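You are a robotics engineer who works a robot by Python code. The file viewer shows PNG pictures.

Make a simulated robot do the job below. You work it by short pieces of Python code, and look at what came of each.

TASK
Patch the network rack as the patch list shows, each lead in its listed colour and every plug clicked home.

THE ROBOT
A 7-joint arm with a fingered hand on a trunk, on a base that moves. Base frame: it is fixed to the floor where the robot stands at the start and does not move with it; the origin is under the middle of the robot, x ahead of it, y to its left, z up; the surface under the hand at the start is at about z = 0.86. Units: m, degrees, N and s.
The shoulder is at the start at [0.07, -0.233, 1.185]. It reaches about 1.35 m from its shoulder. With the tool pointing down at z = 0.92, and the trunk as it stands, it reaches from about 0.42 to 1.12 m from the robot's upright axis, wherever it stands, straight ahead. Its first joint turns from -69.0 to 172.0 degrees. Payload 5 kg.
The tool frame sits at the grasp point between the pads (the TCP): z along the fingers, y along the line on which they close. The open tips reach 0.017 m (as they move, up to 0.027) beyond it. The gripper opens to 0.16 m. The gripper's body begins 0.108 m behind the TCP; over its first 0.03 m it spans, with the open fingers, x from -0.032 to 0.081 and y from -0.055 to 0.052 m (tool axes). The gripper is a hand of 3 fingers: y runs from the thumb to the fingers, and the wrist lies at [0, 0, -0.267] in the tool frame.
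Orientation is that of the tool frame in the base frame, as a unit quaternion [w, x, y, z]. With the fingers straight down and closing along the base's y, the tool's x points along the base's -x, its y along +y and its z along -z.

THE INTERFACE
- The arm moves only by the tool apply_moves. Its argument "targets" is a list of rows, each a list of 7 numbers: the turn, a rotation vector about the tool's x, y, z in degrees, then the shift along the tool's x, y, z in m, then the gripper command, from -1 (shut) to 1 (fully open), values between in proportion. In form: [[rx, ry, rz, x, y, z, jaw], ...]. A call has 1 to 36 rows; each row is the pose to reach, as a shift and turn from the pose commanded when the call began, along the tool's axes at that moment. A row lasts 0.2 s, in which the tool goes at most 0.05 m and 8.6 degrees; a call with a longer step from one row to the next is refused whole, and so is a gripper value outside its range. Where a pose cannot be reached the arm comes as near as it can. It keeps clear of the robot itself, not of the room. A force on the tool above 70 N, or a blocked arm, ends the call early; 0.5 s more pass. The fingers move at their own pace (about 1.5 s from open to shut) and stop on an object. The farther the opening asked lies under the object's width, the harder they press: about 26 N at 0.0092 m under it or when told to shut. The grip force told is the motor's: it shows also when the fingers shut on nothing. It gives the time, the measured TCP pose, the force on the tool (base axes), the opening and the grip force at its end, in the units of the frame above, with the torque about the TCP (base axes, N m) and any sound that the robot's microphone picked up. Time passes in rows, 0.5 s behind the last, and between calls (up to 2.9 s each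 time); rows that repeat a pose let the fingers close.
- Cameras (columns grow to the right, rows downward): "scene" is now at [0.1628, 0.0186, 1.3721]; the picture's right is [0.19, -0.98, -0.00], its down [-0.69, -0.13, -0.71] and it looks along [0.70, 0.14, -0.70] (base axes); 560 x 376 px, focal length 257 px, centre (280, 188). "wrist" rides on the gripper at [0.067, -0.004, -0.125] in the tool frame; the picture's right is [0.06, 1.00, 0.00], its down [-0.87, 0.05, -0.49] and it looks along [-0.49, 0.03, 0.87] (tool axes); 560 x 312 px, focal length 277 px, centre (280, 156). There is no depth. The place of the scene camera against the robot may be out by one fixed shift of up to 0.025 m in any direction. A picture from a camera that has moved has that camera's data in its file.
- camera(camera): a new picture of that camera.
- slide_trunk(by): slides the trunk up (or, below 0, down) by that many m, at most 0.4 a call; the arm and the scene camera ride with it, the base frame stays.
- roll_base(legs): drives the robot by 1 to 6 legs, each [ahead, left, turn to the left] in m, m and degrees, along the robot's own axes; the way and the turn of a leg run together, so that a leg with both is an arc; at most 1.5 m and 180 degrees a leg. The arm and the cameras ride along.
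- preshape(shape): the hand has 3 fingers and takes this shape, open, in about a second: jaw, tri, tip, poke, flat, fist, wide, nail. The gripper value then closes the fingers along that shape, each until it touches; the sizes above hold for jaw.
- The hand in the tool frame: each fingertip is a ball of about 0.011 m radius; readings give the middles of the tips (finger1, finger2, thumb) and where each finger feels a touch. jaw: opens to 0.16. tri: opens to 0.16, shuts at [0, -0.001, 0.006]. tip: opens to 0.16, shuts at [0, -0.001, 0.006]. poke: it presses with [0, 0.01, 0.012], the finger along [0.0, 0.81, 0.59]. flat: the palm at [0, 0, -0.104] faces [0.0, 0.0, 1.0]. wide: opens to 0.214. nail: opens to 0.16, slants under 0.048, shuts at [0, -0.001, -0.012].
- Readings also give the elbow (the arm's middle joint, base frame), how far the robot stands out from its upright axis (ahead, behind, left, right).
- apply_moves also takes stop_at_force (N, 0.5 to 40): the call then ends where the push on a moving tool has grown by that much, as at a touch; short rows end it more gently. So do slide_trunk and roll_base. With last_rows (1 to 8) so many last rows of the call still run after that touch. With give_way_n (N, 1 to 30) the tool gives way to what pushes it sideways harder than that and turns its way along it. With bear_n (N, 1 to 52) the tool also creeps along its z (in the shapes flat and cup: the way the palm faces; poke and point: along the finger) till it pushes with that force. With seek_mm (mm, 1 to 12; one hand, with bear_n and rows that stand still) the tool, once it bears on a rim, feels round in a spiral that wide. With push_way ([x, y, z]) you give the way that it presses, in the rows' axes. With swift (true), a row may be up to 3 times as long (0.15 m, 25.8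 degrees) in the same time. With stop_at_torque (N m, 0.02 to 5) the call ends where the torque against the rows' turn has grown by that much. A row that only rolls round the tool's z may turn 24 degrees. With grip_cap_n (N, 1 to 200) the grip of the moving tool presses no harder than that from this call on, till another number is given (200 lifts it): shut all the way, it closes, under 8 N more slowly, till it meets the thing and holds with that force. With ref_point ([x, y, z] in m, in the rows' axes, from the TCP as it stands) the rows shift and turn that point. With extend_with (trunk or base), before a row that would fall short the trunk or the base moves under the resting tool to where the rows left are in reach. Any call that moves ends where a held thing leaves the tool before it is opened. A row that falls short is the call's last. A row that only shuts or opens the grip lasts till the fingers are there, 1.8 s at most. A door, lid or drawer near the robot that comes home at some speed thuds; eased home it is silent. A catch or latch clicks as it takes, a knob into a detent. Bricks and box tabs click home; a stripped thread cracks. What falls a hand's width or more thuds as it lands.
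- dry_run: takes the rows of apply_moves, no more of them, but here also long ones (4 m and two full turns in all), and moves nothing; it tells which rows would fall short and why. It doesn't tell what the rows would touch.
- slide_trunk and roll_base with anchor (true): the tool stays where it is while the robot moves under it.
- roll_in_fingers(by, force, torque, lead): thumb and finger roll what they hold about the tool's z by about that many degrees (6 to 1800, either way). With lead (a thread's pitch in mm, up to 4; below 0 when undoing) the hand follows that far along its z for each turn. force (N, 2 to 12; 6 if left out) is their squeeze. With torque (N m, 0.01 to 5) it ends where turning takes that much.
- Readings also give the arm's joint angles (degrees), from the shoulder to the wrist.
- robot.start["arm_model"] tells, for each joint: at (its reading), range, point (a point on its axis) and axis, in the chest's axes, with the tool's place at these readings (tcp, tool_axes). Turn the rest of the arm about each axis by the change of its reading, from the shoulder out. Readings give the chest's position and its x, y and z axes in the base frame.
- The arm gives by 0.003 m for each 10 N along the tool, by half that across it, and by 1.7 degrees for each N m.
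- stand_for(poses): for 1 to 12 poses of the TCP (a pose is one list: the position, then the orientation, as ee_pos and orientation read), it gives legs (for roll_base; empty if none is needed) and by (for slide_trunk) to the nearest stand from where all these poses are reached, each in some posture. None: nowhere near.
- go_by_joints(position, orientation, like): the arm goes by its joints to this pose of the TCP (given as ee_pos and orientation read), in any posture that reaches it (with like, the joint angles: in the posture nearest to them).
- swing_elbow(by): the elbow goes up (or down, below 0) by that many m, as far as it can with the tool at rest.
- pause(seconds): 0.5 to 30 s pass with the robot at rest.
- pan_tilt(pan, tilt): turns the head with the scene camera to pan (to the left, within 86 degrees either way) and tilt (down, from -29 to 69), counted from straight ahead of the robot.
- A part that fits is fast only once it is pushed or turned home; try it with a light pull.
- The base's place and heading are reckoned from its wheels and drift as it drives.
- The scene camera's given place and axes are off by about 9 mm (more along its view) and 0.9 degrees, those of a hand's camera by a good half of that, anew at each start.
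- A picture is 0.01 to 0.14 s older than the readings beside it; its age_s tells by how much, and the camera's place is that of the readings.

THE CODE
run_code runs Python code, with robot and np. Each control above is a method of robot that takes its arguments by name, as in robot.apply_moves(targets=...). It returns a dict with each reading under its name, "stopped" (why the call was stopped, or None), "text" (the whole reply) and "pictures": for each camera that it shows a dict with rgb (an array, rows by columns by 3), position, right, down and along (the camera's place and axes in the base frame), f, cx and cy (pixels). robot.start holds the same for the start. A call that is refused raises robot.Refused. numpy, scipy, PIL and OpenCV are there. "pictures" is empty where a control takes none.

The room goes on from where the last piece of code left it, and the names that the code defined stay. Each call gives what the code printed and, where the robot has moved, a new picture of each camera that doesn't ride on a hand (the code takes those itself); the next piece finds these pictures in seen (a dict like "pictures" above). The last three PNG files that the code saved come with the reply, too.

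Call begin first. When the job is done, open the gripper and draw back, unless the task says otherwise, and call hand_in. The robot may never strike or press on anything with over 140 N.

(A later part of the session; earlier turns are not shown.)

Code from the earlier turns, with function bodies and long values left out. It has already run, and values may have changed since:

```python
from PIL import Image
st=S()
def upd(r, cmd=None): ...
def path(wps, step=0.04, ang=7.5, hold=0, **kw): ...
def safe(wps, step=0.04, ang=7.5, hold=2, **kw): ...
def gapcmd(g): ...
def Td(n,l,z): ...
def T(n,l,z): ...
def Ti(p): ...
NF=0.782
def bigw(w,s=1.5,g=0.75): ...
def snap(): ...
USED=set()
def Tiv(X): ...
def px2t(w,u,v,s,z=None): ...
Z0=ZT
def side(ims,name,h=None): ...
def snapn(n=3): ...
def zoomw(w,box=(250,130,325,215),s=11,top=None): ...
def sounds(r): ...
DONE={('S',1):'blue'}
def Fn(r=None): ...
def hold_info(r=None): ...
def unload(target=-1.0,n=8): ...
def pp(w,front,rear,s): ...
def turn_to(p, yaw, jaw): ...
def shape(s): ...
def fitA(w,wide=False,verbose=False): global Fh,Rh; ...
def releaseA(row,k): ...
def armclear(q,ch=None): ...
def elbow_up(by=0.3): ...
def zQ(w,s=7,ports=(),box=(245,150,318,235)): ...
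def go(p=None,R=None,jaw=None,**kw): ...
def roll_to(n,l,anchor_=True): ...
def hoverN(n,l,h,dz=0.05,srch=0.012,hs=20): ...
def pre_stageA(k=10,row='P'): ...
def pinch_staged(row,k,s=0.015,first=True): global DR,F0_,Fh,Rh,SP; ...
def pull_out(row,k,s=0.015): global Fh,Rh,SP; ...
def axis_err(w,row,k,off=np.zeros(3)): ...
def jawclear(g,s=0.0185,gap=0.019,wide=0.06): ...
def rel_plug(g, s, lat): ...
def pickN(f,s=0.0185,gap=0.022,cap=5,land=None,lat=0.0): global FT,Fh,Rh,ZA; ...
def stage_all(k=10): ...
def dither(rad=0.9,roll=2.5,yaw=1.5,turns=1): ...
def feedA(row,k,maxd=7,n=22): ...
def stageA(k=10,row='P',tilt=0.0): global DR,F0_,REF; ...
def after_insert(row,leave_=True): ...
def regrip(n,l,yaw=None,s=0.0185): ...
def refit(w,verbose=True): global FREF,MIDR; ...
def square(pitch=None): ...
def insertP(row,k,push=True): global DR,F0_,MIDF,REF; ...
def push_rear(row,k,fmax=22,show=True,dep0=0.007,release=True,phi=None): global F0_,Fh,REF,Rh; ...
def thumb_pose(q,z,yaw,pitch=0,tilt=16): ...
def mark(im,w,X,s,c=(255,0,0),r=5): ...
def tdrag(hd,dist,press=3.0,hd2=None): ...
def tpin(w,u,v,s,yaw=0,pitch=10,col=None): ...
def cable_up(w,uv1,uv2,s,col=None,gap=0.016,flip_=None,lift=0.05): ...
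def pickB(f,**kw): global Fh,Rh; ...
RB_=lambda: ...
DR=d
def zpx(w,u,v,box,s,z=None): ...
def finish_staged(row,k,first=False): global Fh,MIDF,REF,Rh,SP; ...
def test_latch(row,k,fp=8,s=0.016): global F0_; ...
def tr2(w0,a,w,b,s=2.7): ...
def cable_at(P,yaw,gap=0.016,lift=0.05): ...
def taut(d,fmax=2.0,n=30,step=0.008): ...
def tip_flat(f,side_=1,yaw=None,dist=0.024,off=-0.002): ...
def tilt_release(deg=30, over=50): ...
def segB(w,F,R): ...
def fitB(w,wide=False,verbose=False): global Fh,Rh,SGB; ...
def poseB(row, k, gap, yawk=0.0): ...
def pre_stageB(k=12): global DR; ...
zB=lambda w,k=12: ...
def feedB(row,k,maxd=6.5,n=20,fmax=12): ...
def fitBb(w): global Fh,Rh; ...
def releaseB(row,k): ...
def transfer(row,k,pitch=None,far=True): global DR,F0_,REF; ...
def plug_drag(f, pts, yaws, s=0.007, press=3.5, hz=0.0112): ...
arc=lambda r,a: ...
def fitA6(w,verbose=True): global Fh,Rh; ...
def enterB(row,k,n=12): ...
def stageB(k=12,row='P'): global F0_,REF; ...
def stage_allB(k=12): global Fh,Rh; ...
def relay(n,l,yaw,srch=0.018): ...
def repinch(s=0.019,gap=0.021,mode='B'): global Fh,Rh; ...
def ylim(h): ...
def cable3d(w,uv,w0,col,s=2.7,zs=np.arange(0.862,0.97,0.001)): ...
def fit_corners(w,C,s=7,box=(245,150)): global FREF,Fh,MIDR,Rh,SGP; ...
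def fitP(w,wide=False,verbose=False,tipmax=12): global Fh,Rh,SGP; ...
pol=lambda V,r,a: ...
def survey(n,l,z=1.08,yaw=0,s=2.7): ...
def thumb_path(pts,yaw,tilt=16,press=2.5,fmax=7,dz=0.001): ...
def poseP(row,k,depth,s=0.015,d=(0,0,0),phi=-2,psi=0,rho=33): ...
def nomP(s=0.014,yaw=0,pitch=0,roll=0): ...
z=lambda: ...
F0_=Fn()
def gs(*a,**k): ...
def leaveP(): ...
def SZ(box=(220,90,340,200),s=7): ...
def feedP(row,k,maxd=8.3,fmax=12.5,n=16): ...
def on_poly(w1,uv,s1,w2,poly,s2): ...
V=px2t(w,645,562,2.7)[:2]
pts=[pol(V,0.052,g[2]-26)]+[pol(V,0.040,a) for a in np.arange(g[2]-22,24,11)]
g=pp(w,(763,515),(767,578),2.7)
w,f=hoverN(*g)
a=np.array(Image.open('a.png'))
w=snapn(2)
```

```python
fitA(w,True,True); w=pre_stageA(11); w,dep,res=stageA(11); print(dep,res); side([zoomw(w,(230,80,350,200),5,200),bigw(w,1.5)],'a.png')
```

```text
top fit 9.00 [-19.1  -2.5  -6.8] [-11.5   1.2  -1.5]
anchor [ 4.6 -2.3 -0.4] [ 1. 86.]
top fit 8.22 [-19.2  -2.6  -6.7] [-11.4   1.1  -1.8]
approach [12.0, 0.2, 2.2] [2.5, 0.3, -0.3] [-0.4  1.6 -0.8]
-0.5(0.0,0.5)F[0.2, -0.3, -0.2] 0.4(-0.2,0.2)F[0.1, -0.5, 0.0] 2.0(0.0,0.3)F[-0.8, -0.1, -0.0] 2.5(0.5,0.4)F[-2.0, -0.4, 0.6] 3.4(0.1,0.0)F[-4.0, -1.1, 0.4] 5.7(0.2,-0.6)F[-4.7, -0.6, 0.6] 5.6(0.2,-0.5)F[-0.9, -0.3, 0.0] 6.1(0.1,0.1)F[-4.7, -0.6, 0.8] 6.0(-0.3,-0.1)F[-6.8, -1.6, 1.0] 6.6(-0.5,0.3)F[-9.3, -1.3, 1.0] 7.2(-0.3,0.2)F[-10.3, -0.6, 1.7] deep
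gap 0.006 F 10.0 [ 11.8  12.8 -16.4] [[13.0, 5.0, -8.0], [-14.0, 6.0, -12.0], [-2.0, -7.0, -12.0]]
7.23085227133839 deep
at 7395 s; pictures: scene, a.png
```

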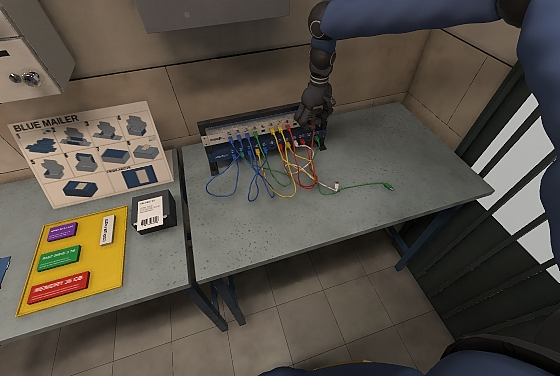

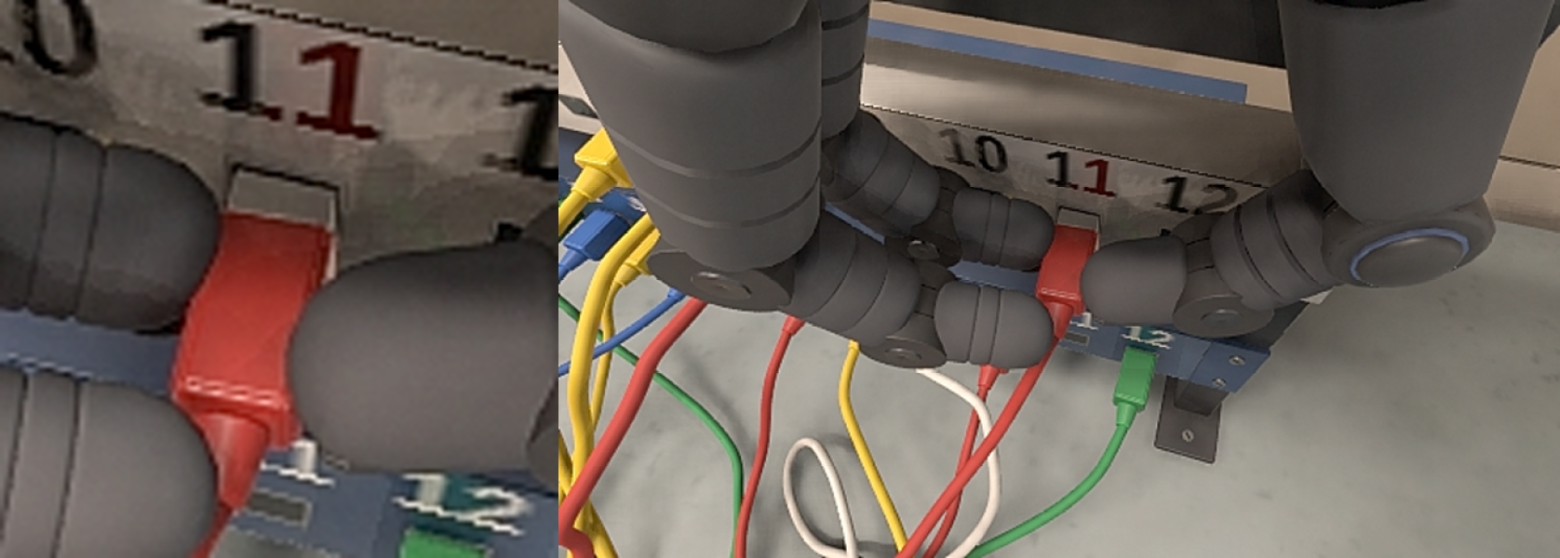

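```python
releaseA('P',11); ims=pinch_staged('P',11,s=0.0155); w=pull_out('P',11,s=0.0155); side(ims+[zQ(w,5)],'b.png'); print(Fn().round(1))
gs(T(0.70,Ti(st.p)[1],1.03),step=0.015); roll_to(-0.28,0.267); elbow_up(0.25); w=transfer('P',9,far=False); print(Fn().round(1),armclear(st.r['joint angles']))
```

```text
rack [0.9 0.1 2.5] [ 1.4 37.6] plug 10.4 [ 0.  -0.   0.   1.3  4.2 -0.8]
rack [ 2.4 -1.4  2.1] [ 1.3 32.6] plug 9.3 [ 0.5 -0.   0.3  3.8  3.5 -0.6]
corr [ 1.2 -1.   0.3] depth 6.0
rack [ 2.4 -1.7  2.8] [ 1.2 37.3] plug 9.0 [-0.3 -0.1  0.3  3.8  3.8 -0.6]
corr [ 0.3 -0.  -0.2] depth 5.8
gap 0.0 F 22.2 [ 12.4  -2.2 -12.7] [[11.0, 5.0, 6.0], None, [2.0, -6.0, 5.0]]
[np.float64(8.3), np.float64(1.2), np.float64(0.6), np.float64(0.0), np.float64(0.2)] gap 0.0 F 9.7 [ 12.   -0.3 -12.8] [[11.0, 6.0, 6.0], None, [3.0, -4.0, 5.0]]
pinch fit 0.77 [16.4  0.6  0.6] [ 7.8 -4.6 -3.6]
[-0.7  0.1  0.2]
base [-0.283  0.264  0.   ] -1.67 None [ 0.697 -0.132  1.029] elbow [ 0.07 -0.4   1.24]
elbow [ 0.2  -0.34  1.38] [83.4, 41.9, -144.8, 88.6, 66.1, -45.5, 115.1] arm clear 0.083
gap 0.0 F 9.8 [ 12.   -1.5 -13.3] [[11.0, 6.0, 7.0], None, [3.0, -5.0, 6.0]]
anchor [-3.   1.   3.4] [ 1.3 33.5]
pinch fit 0.73 [16.3  0.7  0.6] [ 7.3 -4.8 -3.8]
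gap 0.0 F 9.8 [ 12.   -1.5 -13.3] [[11.0, 6.0, 7.0], None, [3.0, -5.0, 6.0]]
[ 0.   0.1 -0.3] 0.04271100481516682
at 7448 s; pictures: scene, b.png, a.png
```

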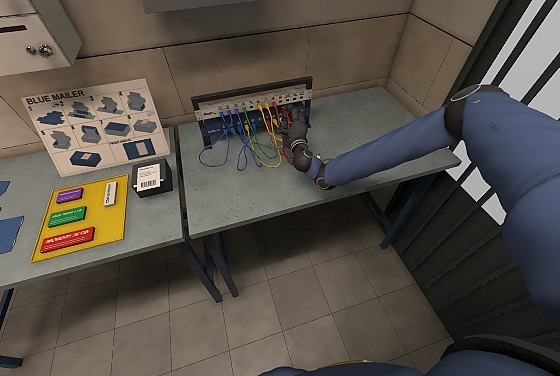

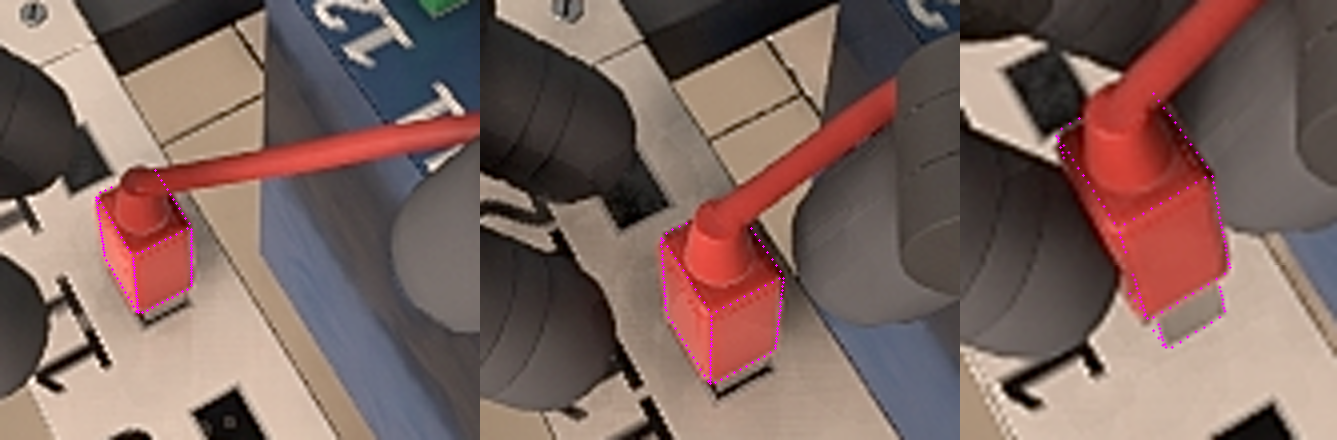

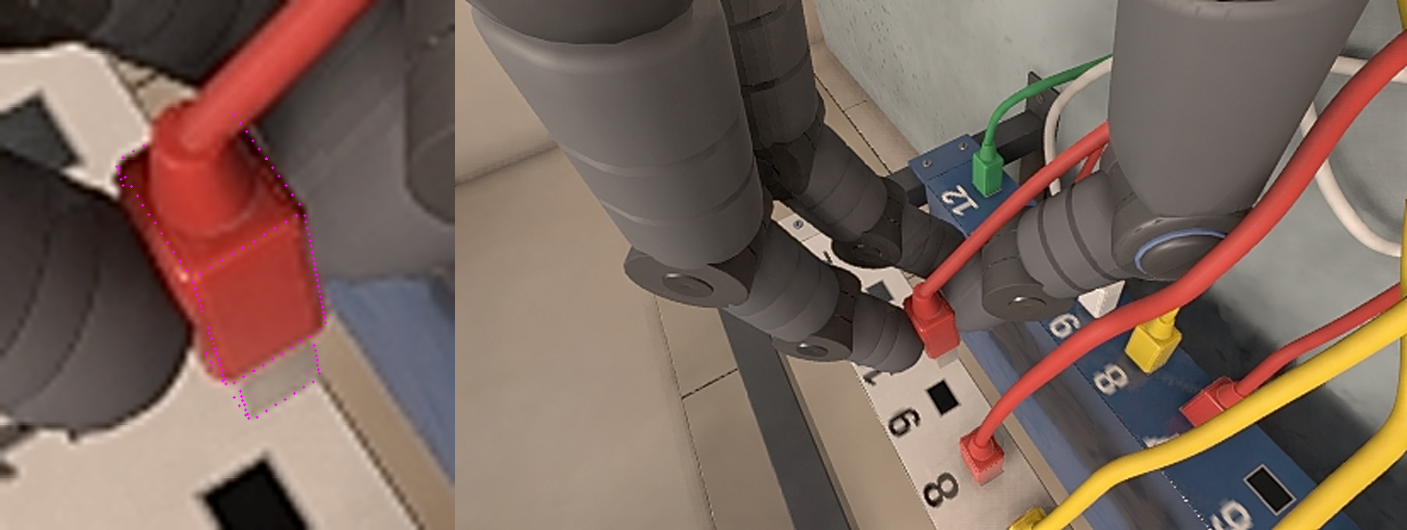

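```python
def push_on(fmax=20,n=12):
    ims=[z()]; snapd=False; log=[]
    for i in range(n):
        f=Fn()-F0_; sd=np.clip(np.where(abs(f[1:])>1.5,f[1:],0)*0.2,-0.6,0.6); r=go(st.p+Td(1.2,*sd)/1000,hold=2); f=Fn()-F0_; w=snap(); d=((NF+DR[0]-Tiv(w['tcp']+w['R'].apply(w['tips']))[:,0])*1000)
        ims.append(z()); log.append('%s %s %s'%(f.round(0),d.round(0),sounds(r) or '')); snapd|=any('snap' in s for s in sounds(r))
        if f[0]<-fmax or d.min()<12: break
    print('\n'.join(log),'snapped',snapd); side(ims[-5:],'b.png'); return snapd
ok=insertP('P',9,push=False); f=Fn()-F0_
if f[0]<-6: go(jaw=-1,hold=1,grip_cap_n=26); ok=push_on()
```

```text
pinch fit 0.74 [16.3  0.7  0.6] [ 7.2 -4.9 -3.8]
squared from [-0.9 -2.3 -0.2]
approach 36.5(13.0,6.5) 13.2(3.0,2.8) 9.2(1.3,1.4) [ 0.2 -1.2 -0. ]
pinch fit 0.72 [16.3  0.6  0.5] [ 7.5 -4.7 -2.7]
approach 10.3(0.0,0.7) 2.5(0.4,-0.5) 2.8(0.4,-0.4) 4.0(-0.0,-0.4) [ 0.5 -1.   1. ]
enter -4.2(0.7,0.6)F[-0.4, 0.4, -0.6] -1.5(-0.2,-0.9)F[-0.4, 0.1, -0.1] -0.7(0.5,0.8)F[0.1, 0.4, 0.0] 1.1(0.0,0.7)F[0.0, 0.2, -0.1] 1.4(0.3,0.5)F[-0.1, 0.6, -0.4] 2.6(-0.3,0.2)F[0.0, 0.6, -0.5] 3.7(-0.3,-0.0)F[-0.2, 0.4, -0.1] 3.9(0.7,-0.4)F[0.2, 0.6, -0.2] 5.2(0.3,0.2)F[-1.3, 1.0, 1.1]
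2.4(2.5,-0.5)F[-2.9, 0.7, 0.0] 2.6(2.4,-0.5)F[-3.5, 0.8, 0.0] 5.7(2.3,-1.4)F[-4.8, 0.5, -0.1] 8.7(0.9,-1.0)F[-4.4, -1.1, 1.4] 9.4(1.0,-0.8)F[-6.5, -0.2, 1.5] deep
gap 0.0 F 21.4 [ 13.2  -2.9 -11.3] [[11.0, 7.0, 6.0], None, [1.0, -5.0, 5.0]]
[-8. -1.  1.] [18. 23. 20.] 
[-9. -0.  1.] [17. 22. 20.] 
[-11.  -1.   1.] [17. 22. 20.] 
[-12.  -0.   2.] [16. 21. 19.] 
[-10.  -0.   3.] [14. 18. 17.] ['heard: snap']
[-11.   0.   1.] [12. 17. 16.] 
[-11.   0.   1.] [12. 17. 16.] 
[-13.   0.   1.] [12. 17. 15.] 
[-16.  -0.   0.] [14. 17. 15.] 
[-19.  -0.  -0.] [13. 15. 14.] 
[-20.  -1.  -1.] [13. 15. 14.] 
[-24.  -2.  -0.] [12. 15. 14.]  snapped True
at 7480 s; pictures: scene, a.png, b.png
```

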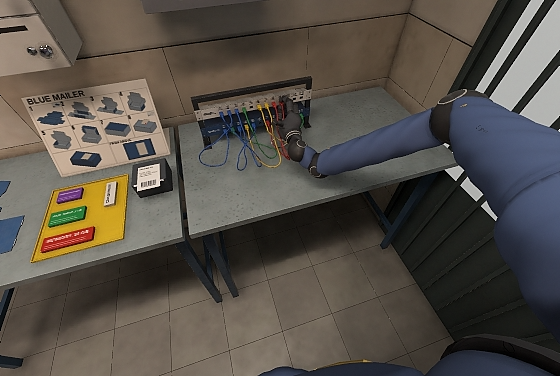

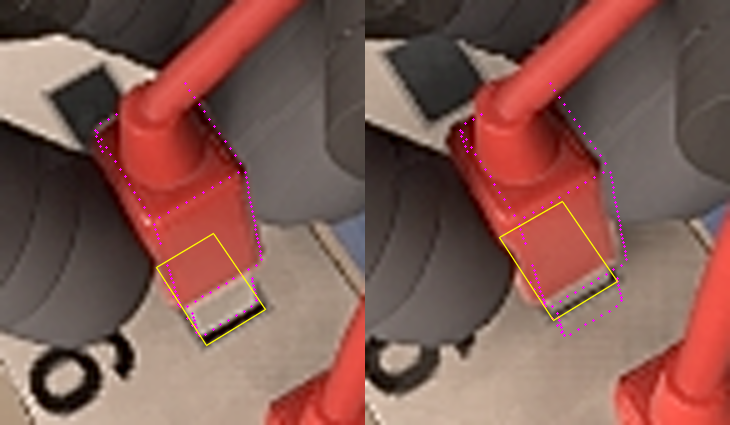

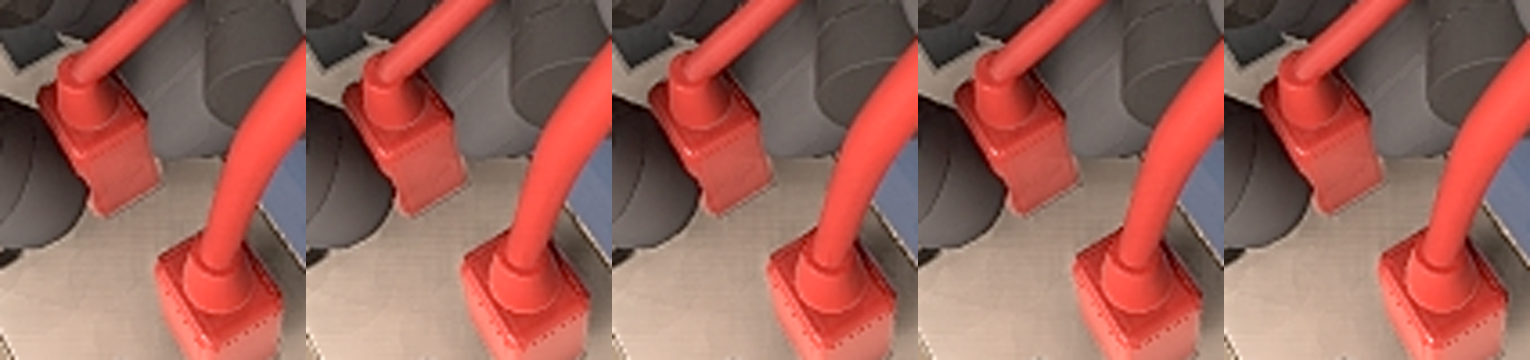

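```python
unload(); USED.add(('P',9)); DONE[('P',9)]='red'; after_insert('P'); COL='green'; w=survey(0.52,-0.20,1.08,0)
```

```text
base [-0.119  0.27   0.   ] -1.67 None [ 0.518 -0.048  1.142] elbow [ 0.28 -0.38  1.63]
elbow [ 0.2  -0.46  1.58]
at 7519 s; pictures: scene, a.png
```

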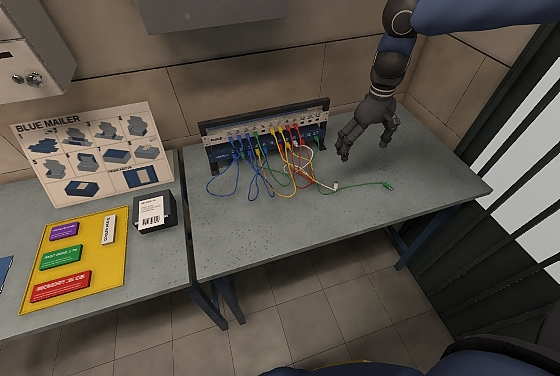

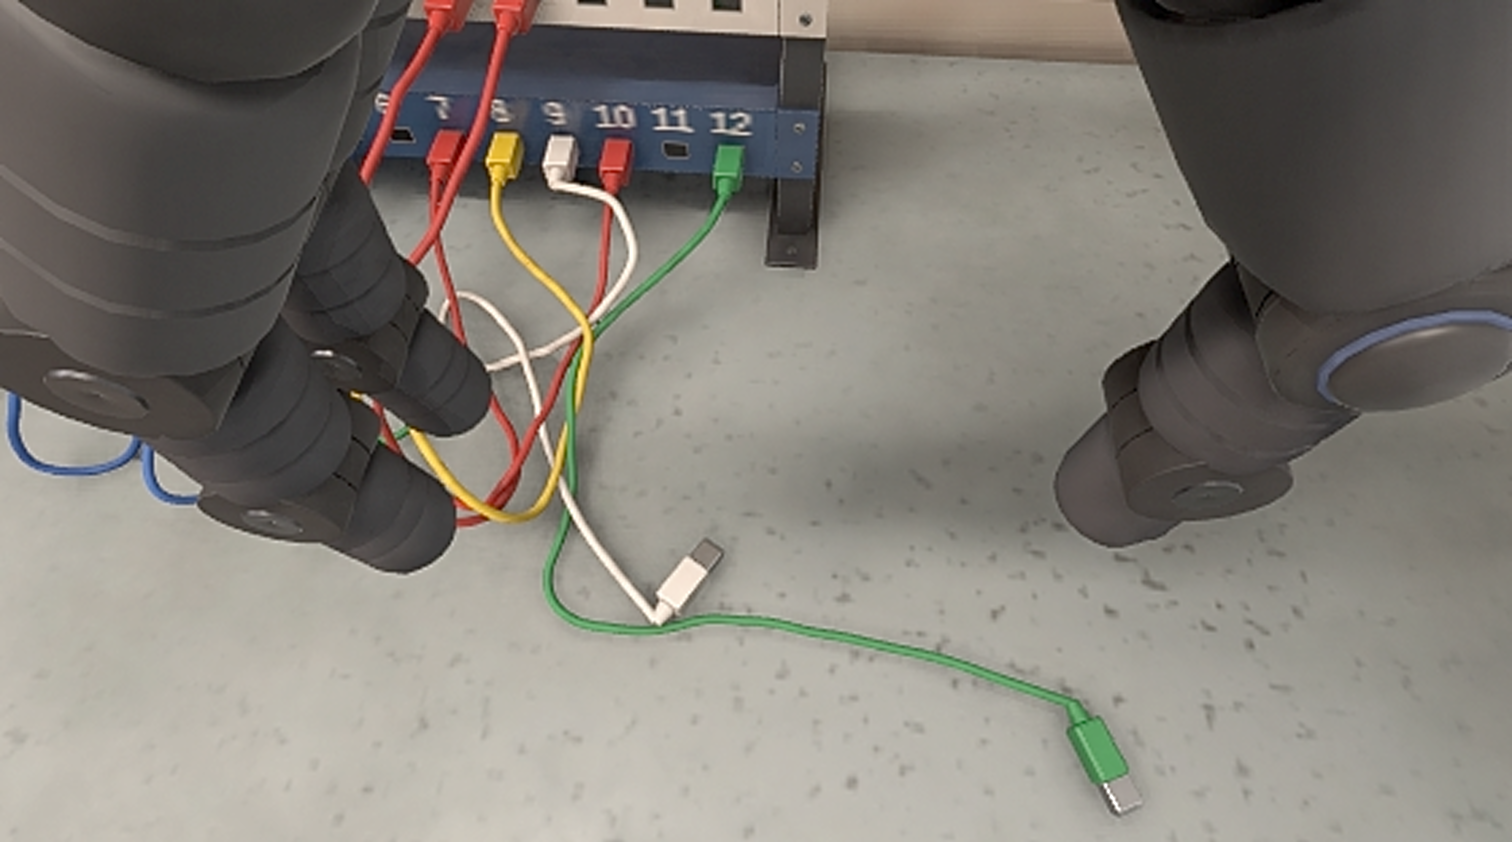

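```python
COL='white'; w=survey(0.55,-0.15,0.98,0)
```

```text
elbow [ 0.28 -0.41  1.54]
at 7525 s; pictures: scene, a.png
```

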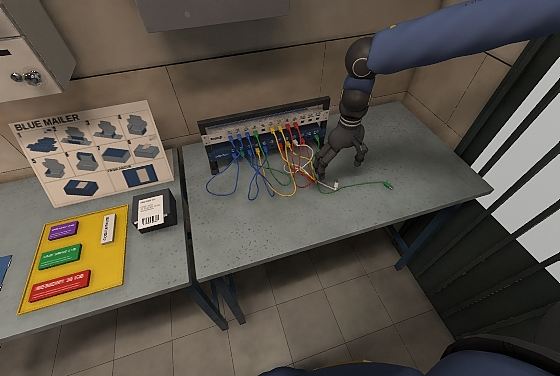

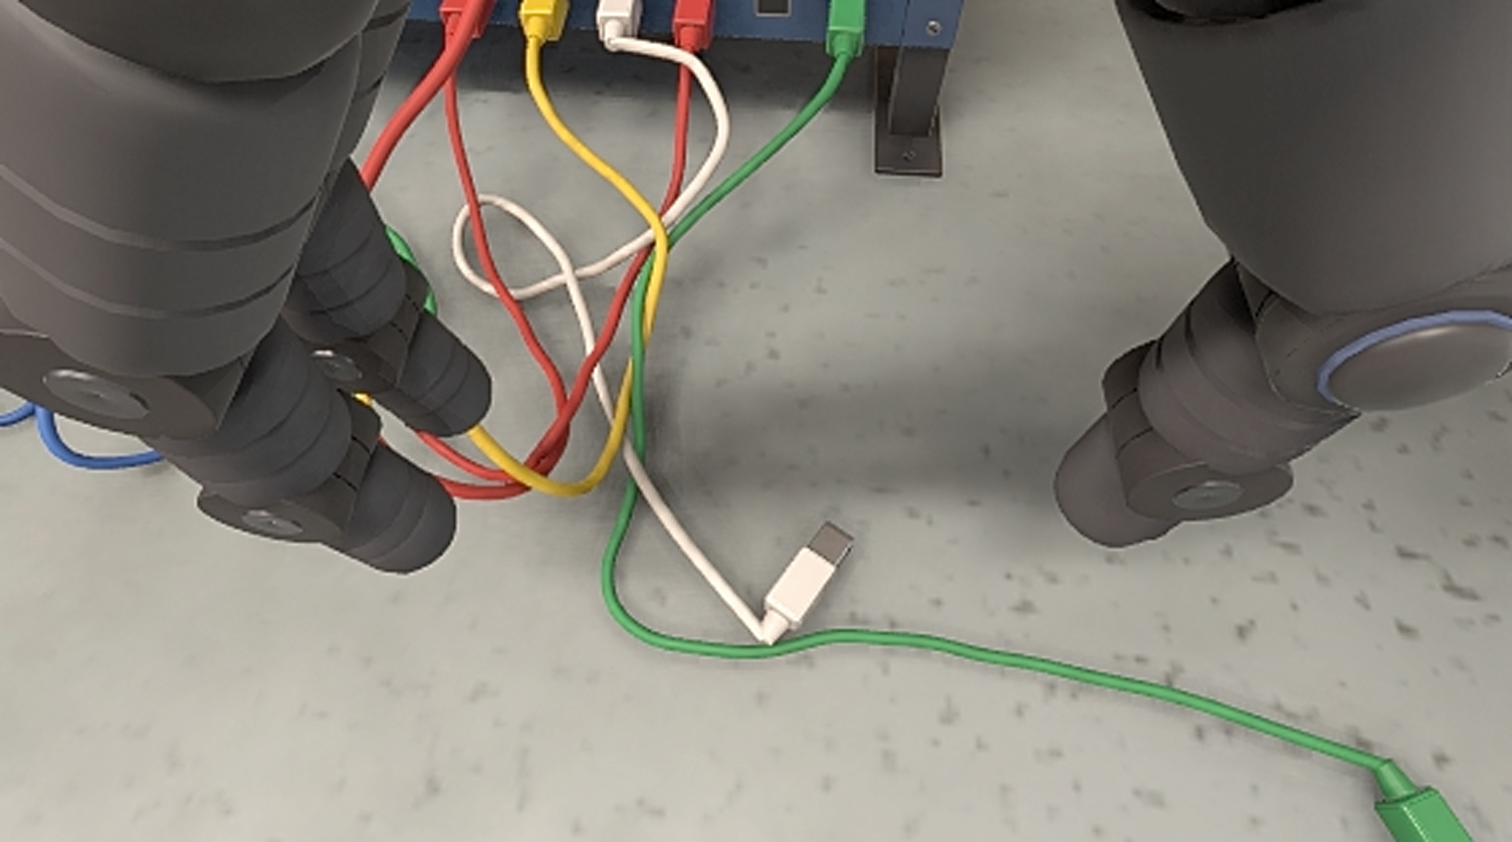

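```python
pts=[px2t(w,u,v,2.7,Z0+0.003)[:2] for u,v in((668,598),(620,680),(600,760))]; print(pts)
w=thumb_path(pts,120,dz=0.0015,fmax=7); shape('nail'); w=survey(0.53,-0.15,0.98,0)
```

```text
[array([ 0.5569, -0.1176]), array([ 0.5298, -0.1056]), array([ 0.5064, -0.103 ])]
clear (0.16764031520177314, 'bar')
thumb down, 2.0 mm over the table [-0.6 -0.4  2.8]
end [ 2.2 -0.3  0.2]
elbow [ 0.25 -0.43  1.5 ]
at 7553 s; pictures: scene, a.png
```

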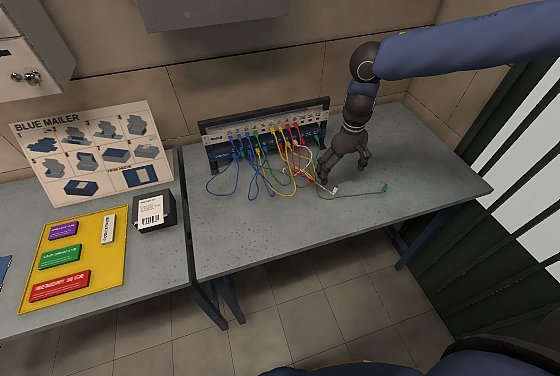

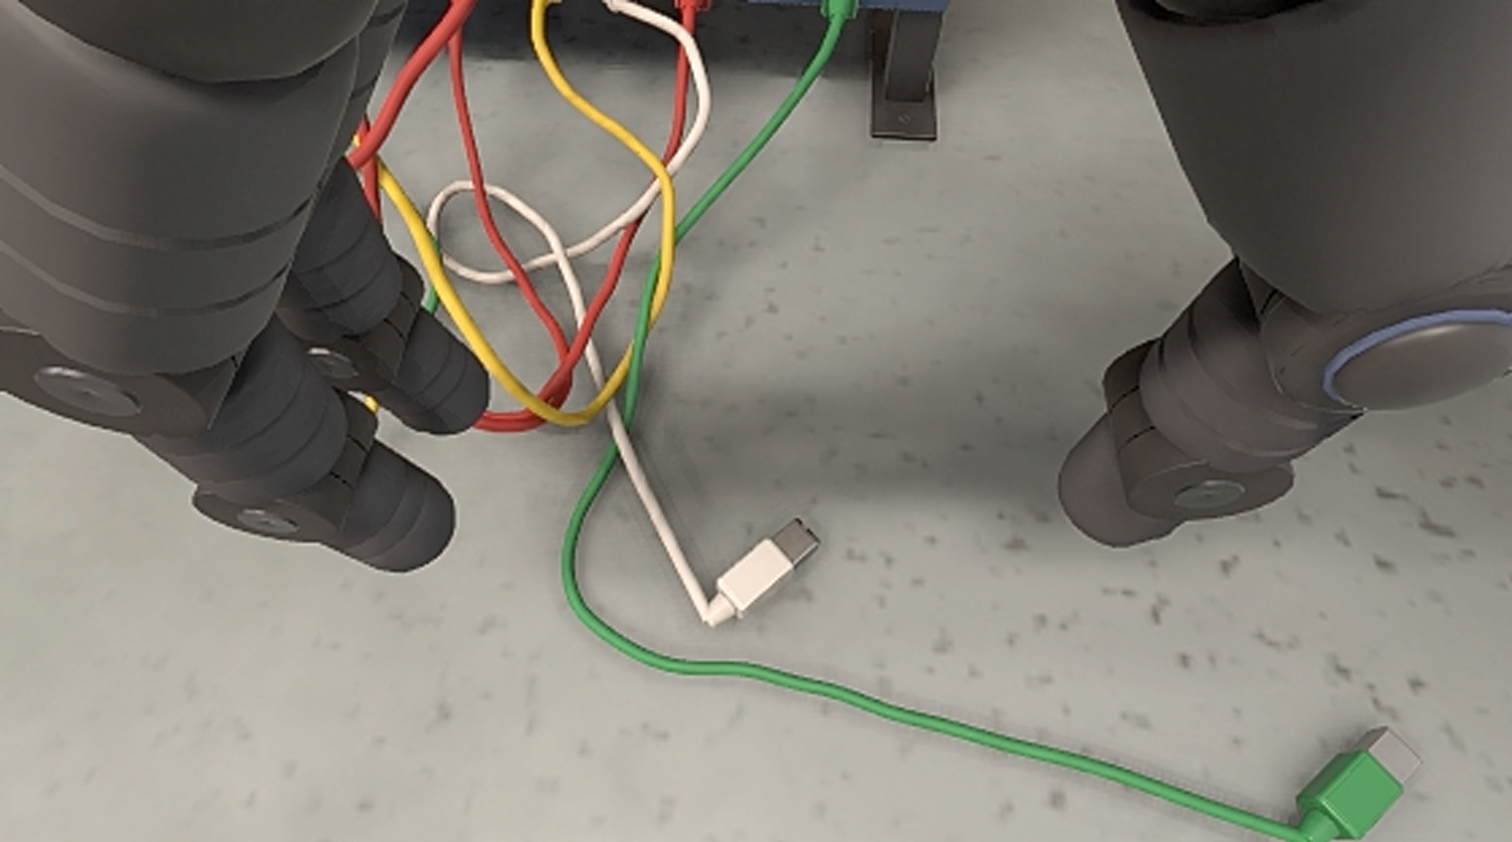

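```python
P1=px2t(w,700,598,2.7,Z0+0.005); P2=px2t(w,650,498,2.7,Z0+0.005); hd=np.degrees(np.arctan2(*(P2-P1)[[1,0]])); print(P1,P2,hd)
w=cable_at((P1*0.5+P2*0.5)[:2],hd,gap=0.014,lift=0.03)
```

```text
[ 0.5345 -0.1293  0.865 ] [ 0.569  -0.1084  0.865 ] 31.28376162978751
z 0.8579
gap 0.0142 F 0.0 [ 15.9  18.5 -18.9] [[16.0, 18.0, -1.0], [-15.0, 19.0, -1.0], [0.0, -19.0, -0.0]]
gap 0.0002 F 4.3 [  7.4   8.  -11.7] [None, [-15.0, 8.0, -0.0], [-0.0, -12.0, -1.0]]
gap 0.0002 F 3.8 [  7.4   9.5 -11.7] []
at 7568 s; pictures: scene, a.png
```

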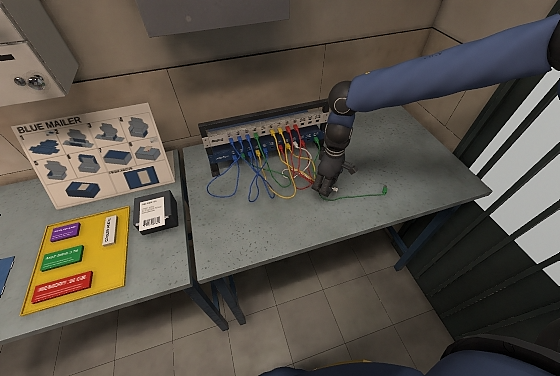

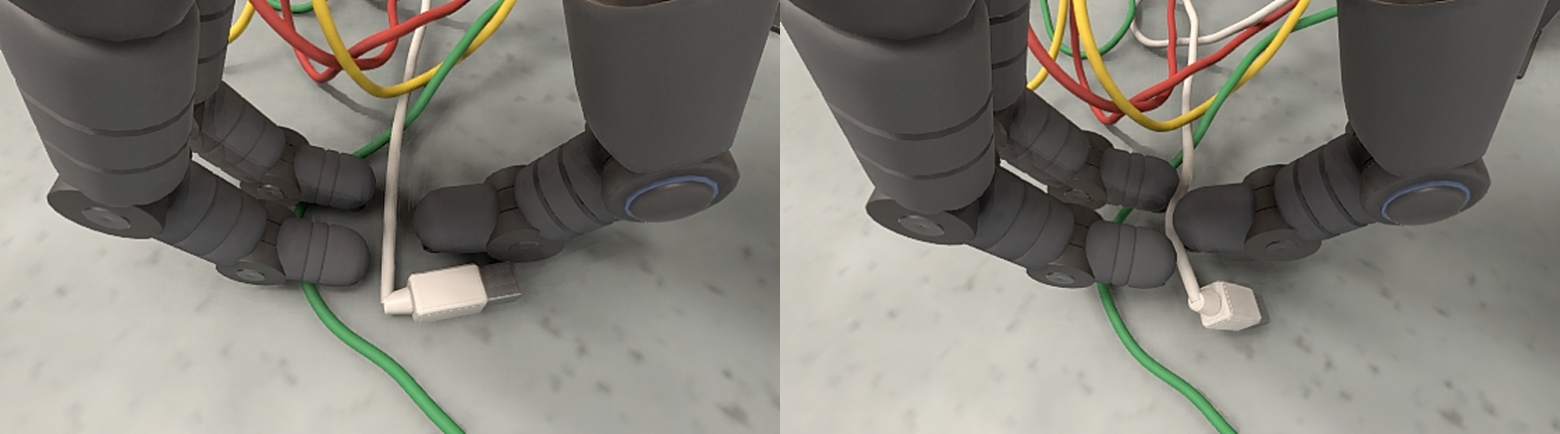

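```python
gs(st.p+Td(-0.01,0,0.035),step=0.008,hold=1,f=3); safe(turn_to(T(0.485,-0.05,0.925),0,-1),step=0.01,stop_at_force=3,hold=10); print(Fn().round(1)); w=snapn(2); side([zoomw(w,(230,130,370,280),4.5,230),bigw(w,1.6)],'a.png')
```

```text
[ 0.1  0.1 -0.1]
at 7579 s; pictures: scene, a.png
```

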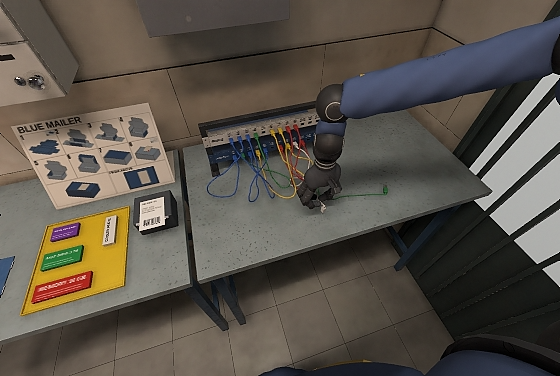

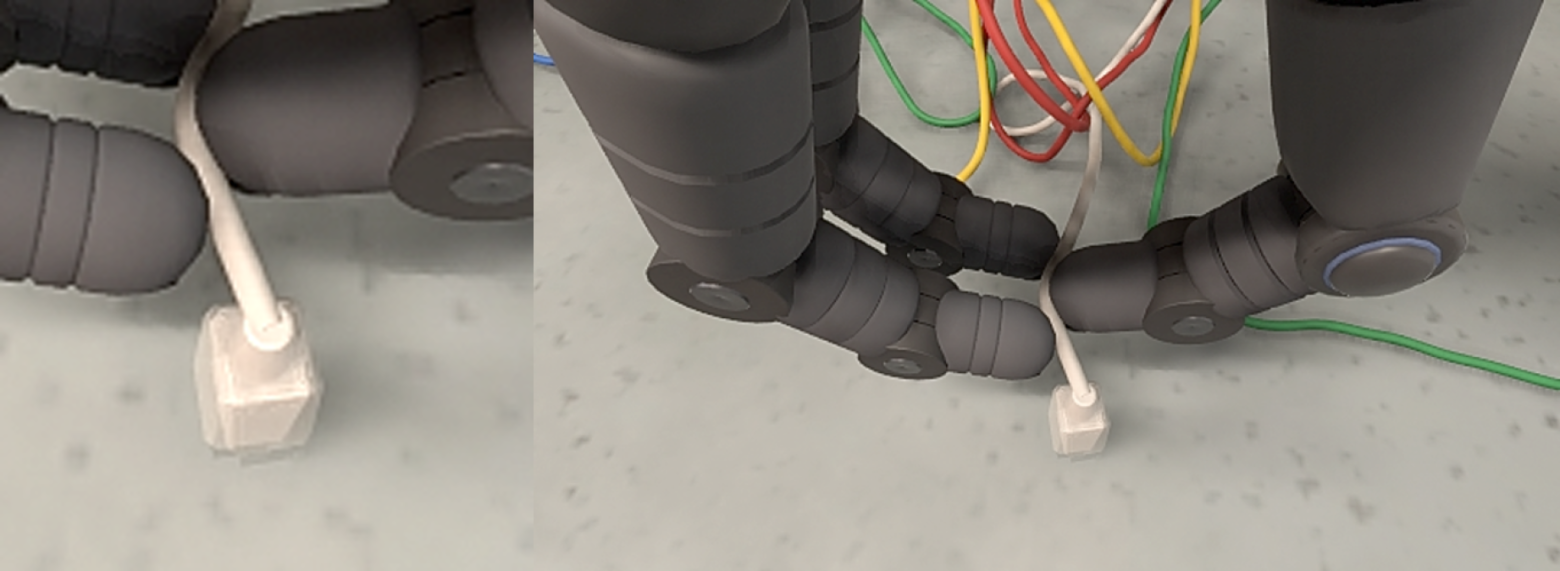

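```python
gs(T(0.46,-0.045,0.922),step=0.008,hold=1,f=3); upd(robot.pause(seconds=8)); w=snapn(2); a=zoomw(w,(230,130,370,280),3.5,230)
r=path([(T(0.461,-0.045,0.908),st.R,-1),(T(0.468,-0.045,0.902),st.R,-1),(T(0.485,-0.045,0.891),st.R,-1),(T(0.497,-0.045,0.876),st.R,-1),(T(0.50,-0.045,0.866),st.R,-1)],step=0.003,hold=2,stop_at_force=4); w=snapn(2); side([a,zoomw(w,(230,130,370,312),2.9,230),bigw(w,1.2)],'a.png')
```

```text
at 7598 s; pictures: scene, a.png
```

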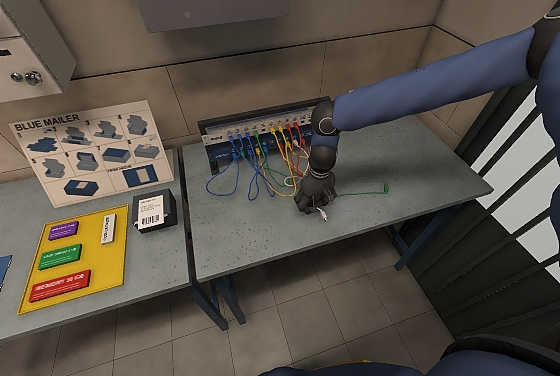

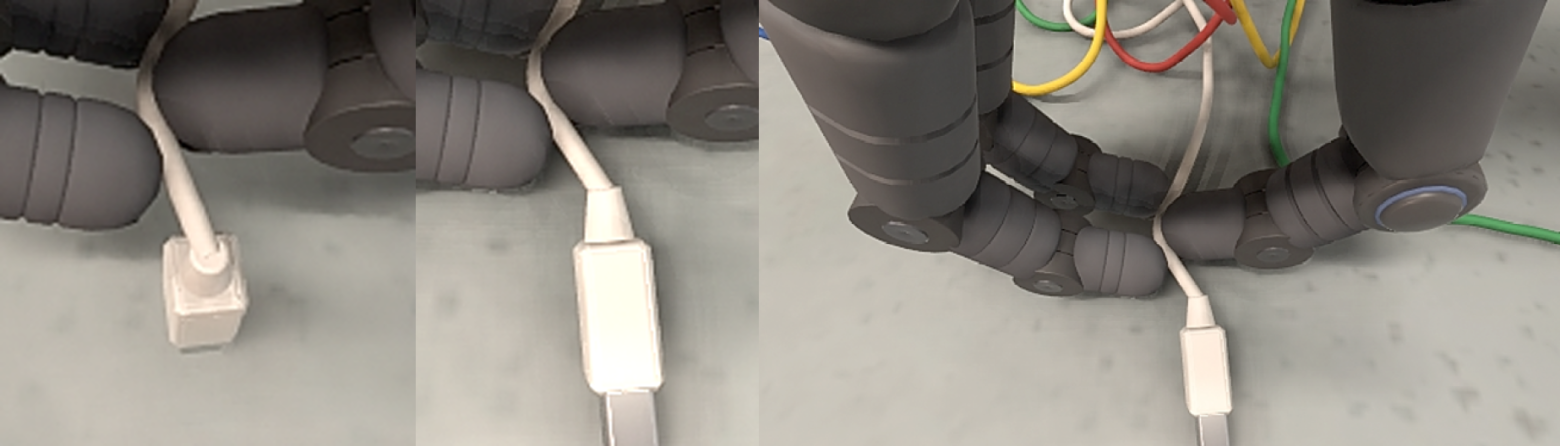

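```python
print(Ti(st.p))
go(jaw=gapcmd(0.05),hold=5)
gs(st.p+[0,0,0.03]); gs(st.p+[0,0,0.05])
print(Ti(st.p))
import inspect
```

```text
[ 0.5   -0.045  0.866]
[ 0.5   -0.045  0.946]
at 7604 s; pictures: scene
```

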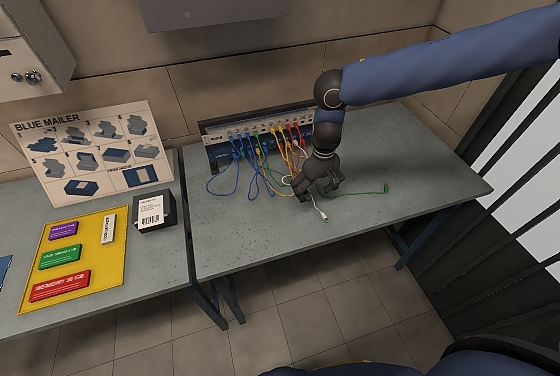

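```python
w=survey(0.50,-0.18,1.14,0)
```

```text
elbow [ 0.18 -0.47  1.55]
at 7614 s; pictures: scene, a.png
```

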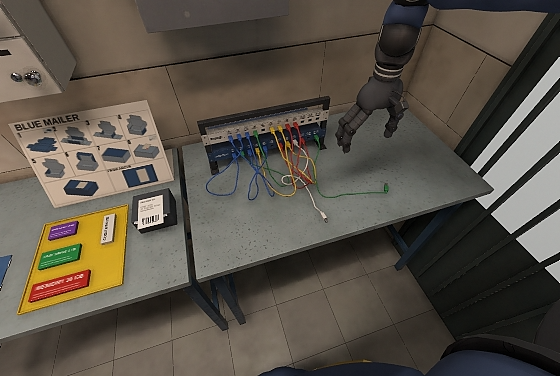

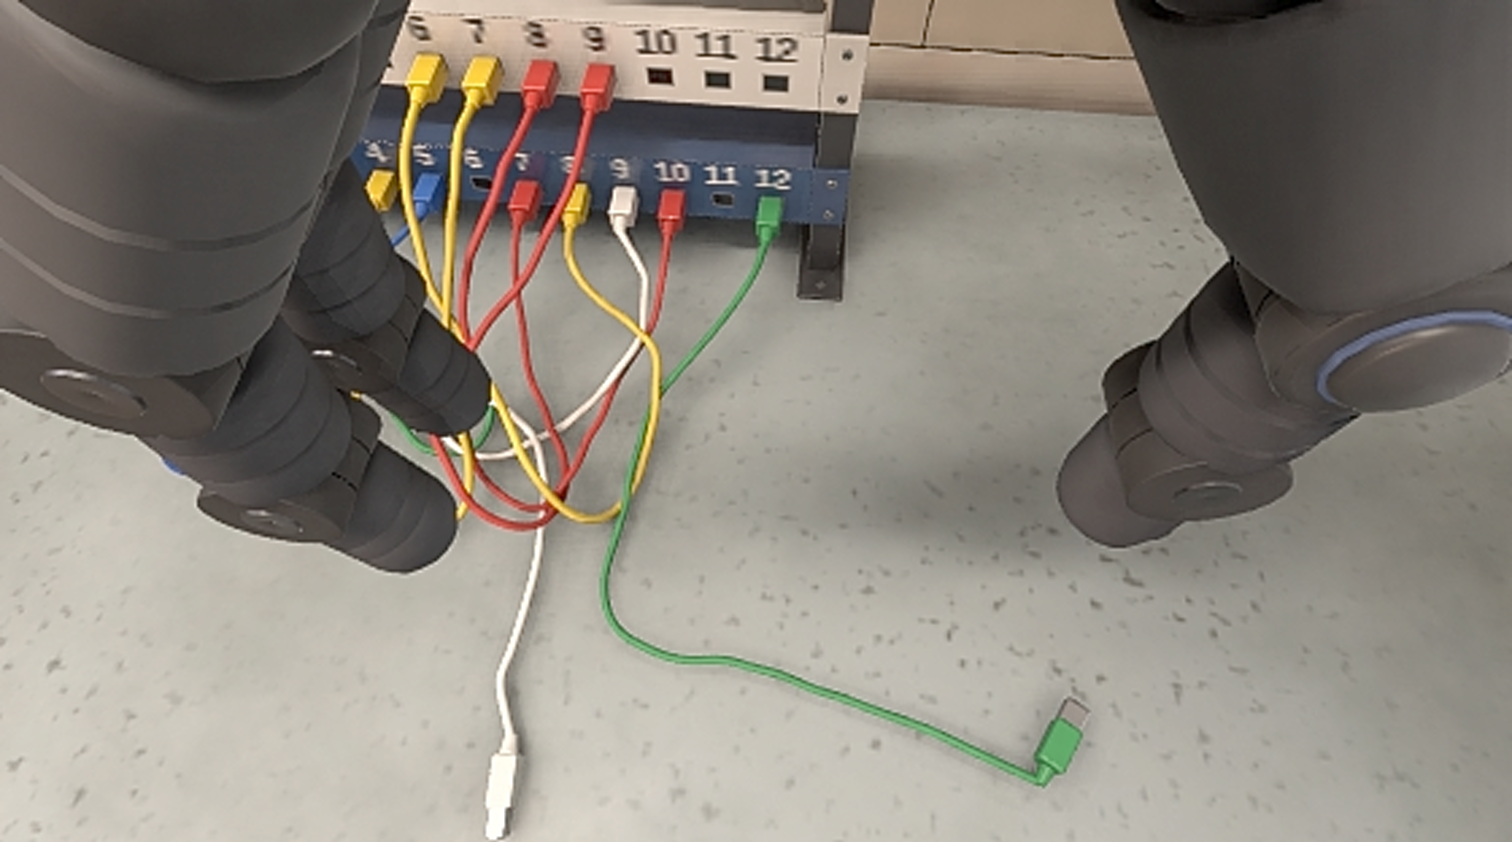

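```python
print(px2t(w,1042,778,2.7), px2t(w,1078,702,2.7), px2t(w,1050,770,2.7), px2t(w,780,672,2.7))
print(pp(w,(1067,728),(1047,768),2.7), pp(w,(499,810),(505,757),2.7))
```

```text
[ 0.4713 -0.3216  0.8656] [ 0.5081 -0.3445  0.8656] [ 0.4752 -0.326   0.8656] [ 0.5132 -0.1913  0.8656]
(np.float64(0.4952), np.float64(-0.3371), np.float64(-33.0)) (np.float64(0.4408), np.float64(-0.0599), np.float64(-173.9))
at 7614 s; pictures: none, as the robot has not moved
```

```python
COL='green'
V=px2t(w,1042,778,2.7)[:2]
pts=[pol(V,0.04,a) for a in (8,-5,-20,-35,-50,-65,-75)]
print(np.round(pts,3))
w=thumb_path(pts,0,dz=0.002,fmax=8)
w=survey(0.47,-0.30,1.06,0)
```

```text
[[ 0.511 -0.316]
 [ 0.511 -0.325]
 [ 0.509 -0.335]
 [ 0.504 -0.345]
 [ 0.497 -0.352]
 [ 0.488 -0.358]
 [ 0.482 -0.36 ]]
clear (0.22317310804160984, 'panel')
thumb down, 0.0 mm over the table [-0.7  0.2  4.6]
end [-1.2 -0.5  0.5]
elbow [ 0.1  -0.5   1.48]
at 7646 s; pictures: scene, a.png
```

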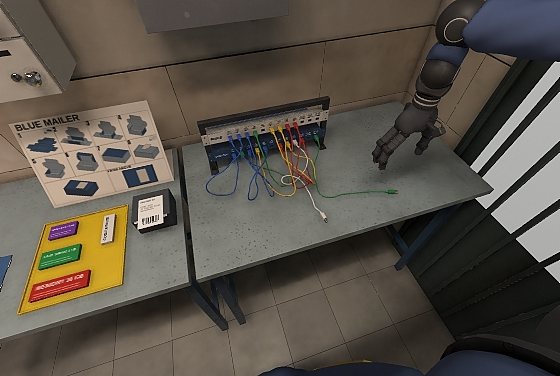

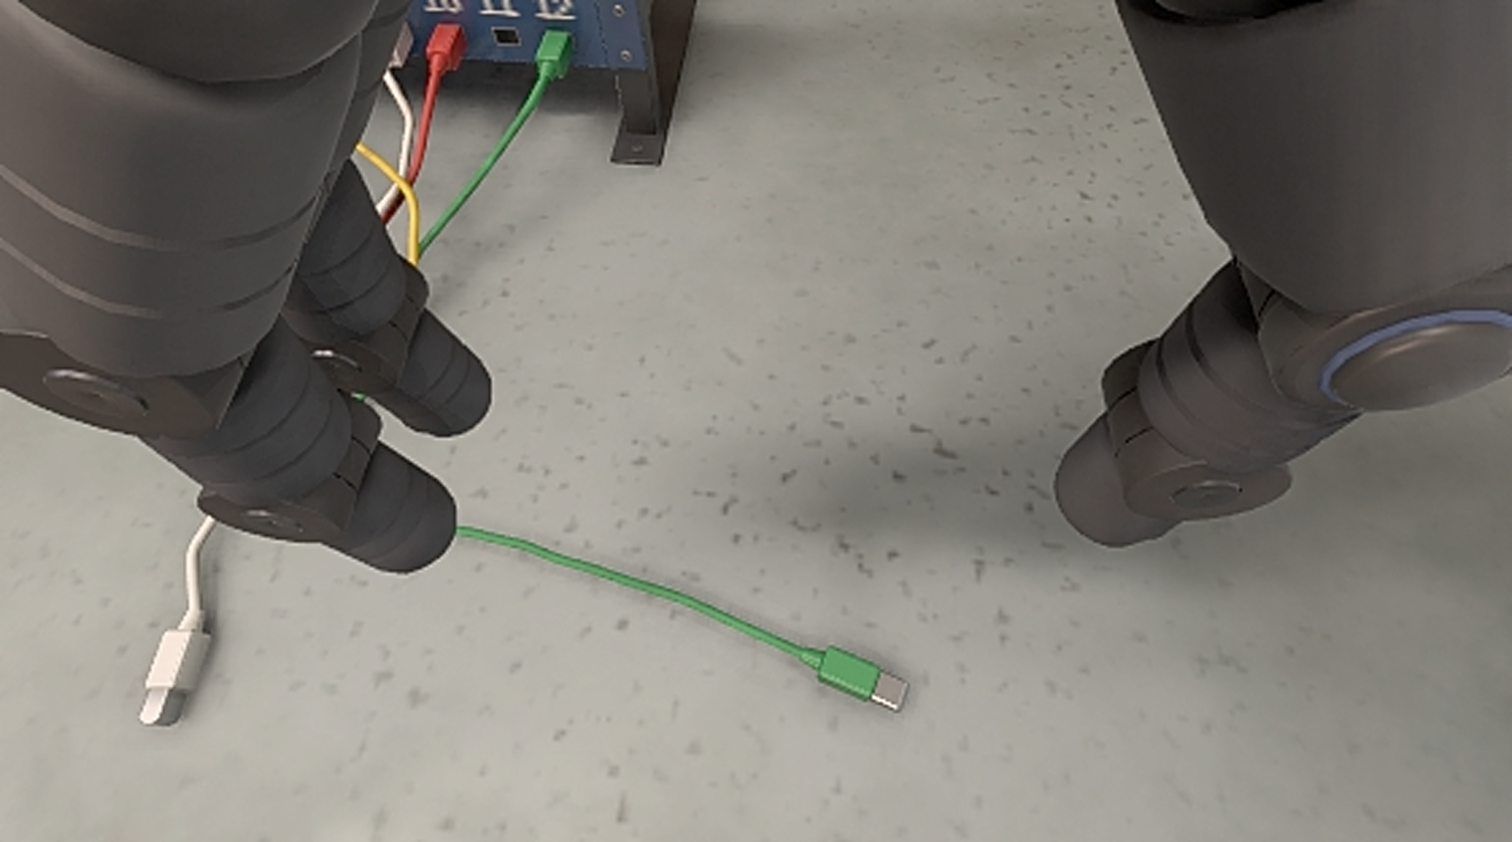

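```python
g=pp(w,(874,686),(822,666),2.7); print(g)
shape('nail')
w,f=hoverN(*g); print(f); side([bigw(w,2.2)],'a.png')
```

```text
(np.float64(0.463), np.float64(-0.3494), np.float64(-107.1))
flat (0.4641, -0.3508, -109.9, 935.7, 0) side (0.4638, -0.3496, -111.5, 852.9, 90)
(0.4641, -0.3508, -109.9, 935.7, 0)
at 7656 s; pictures: scene, a.png
```

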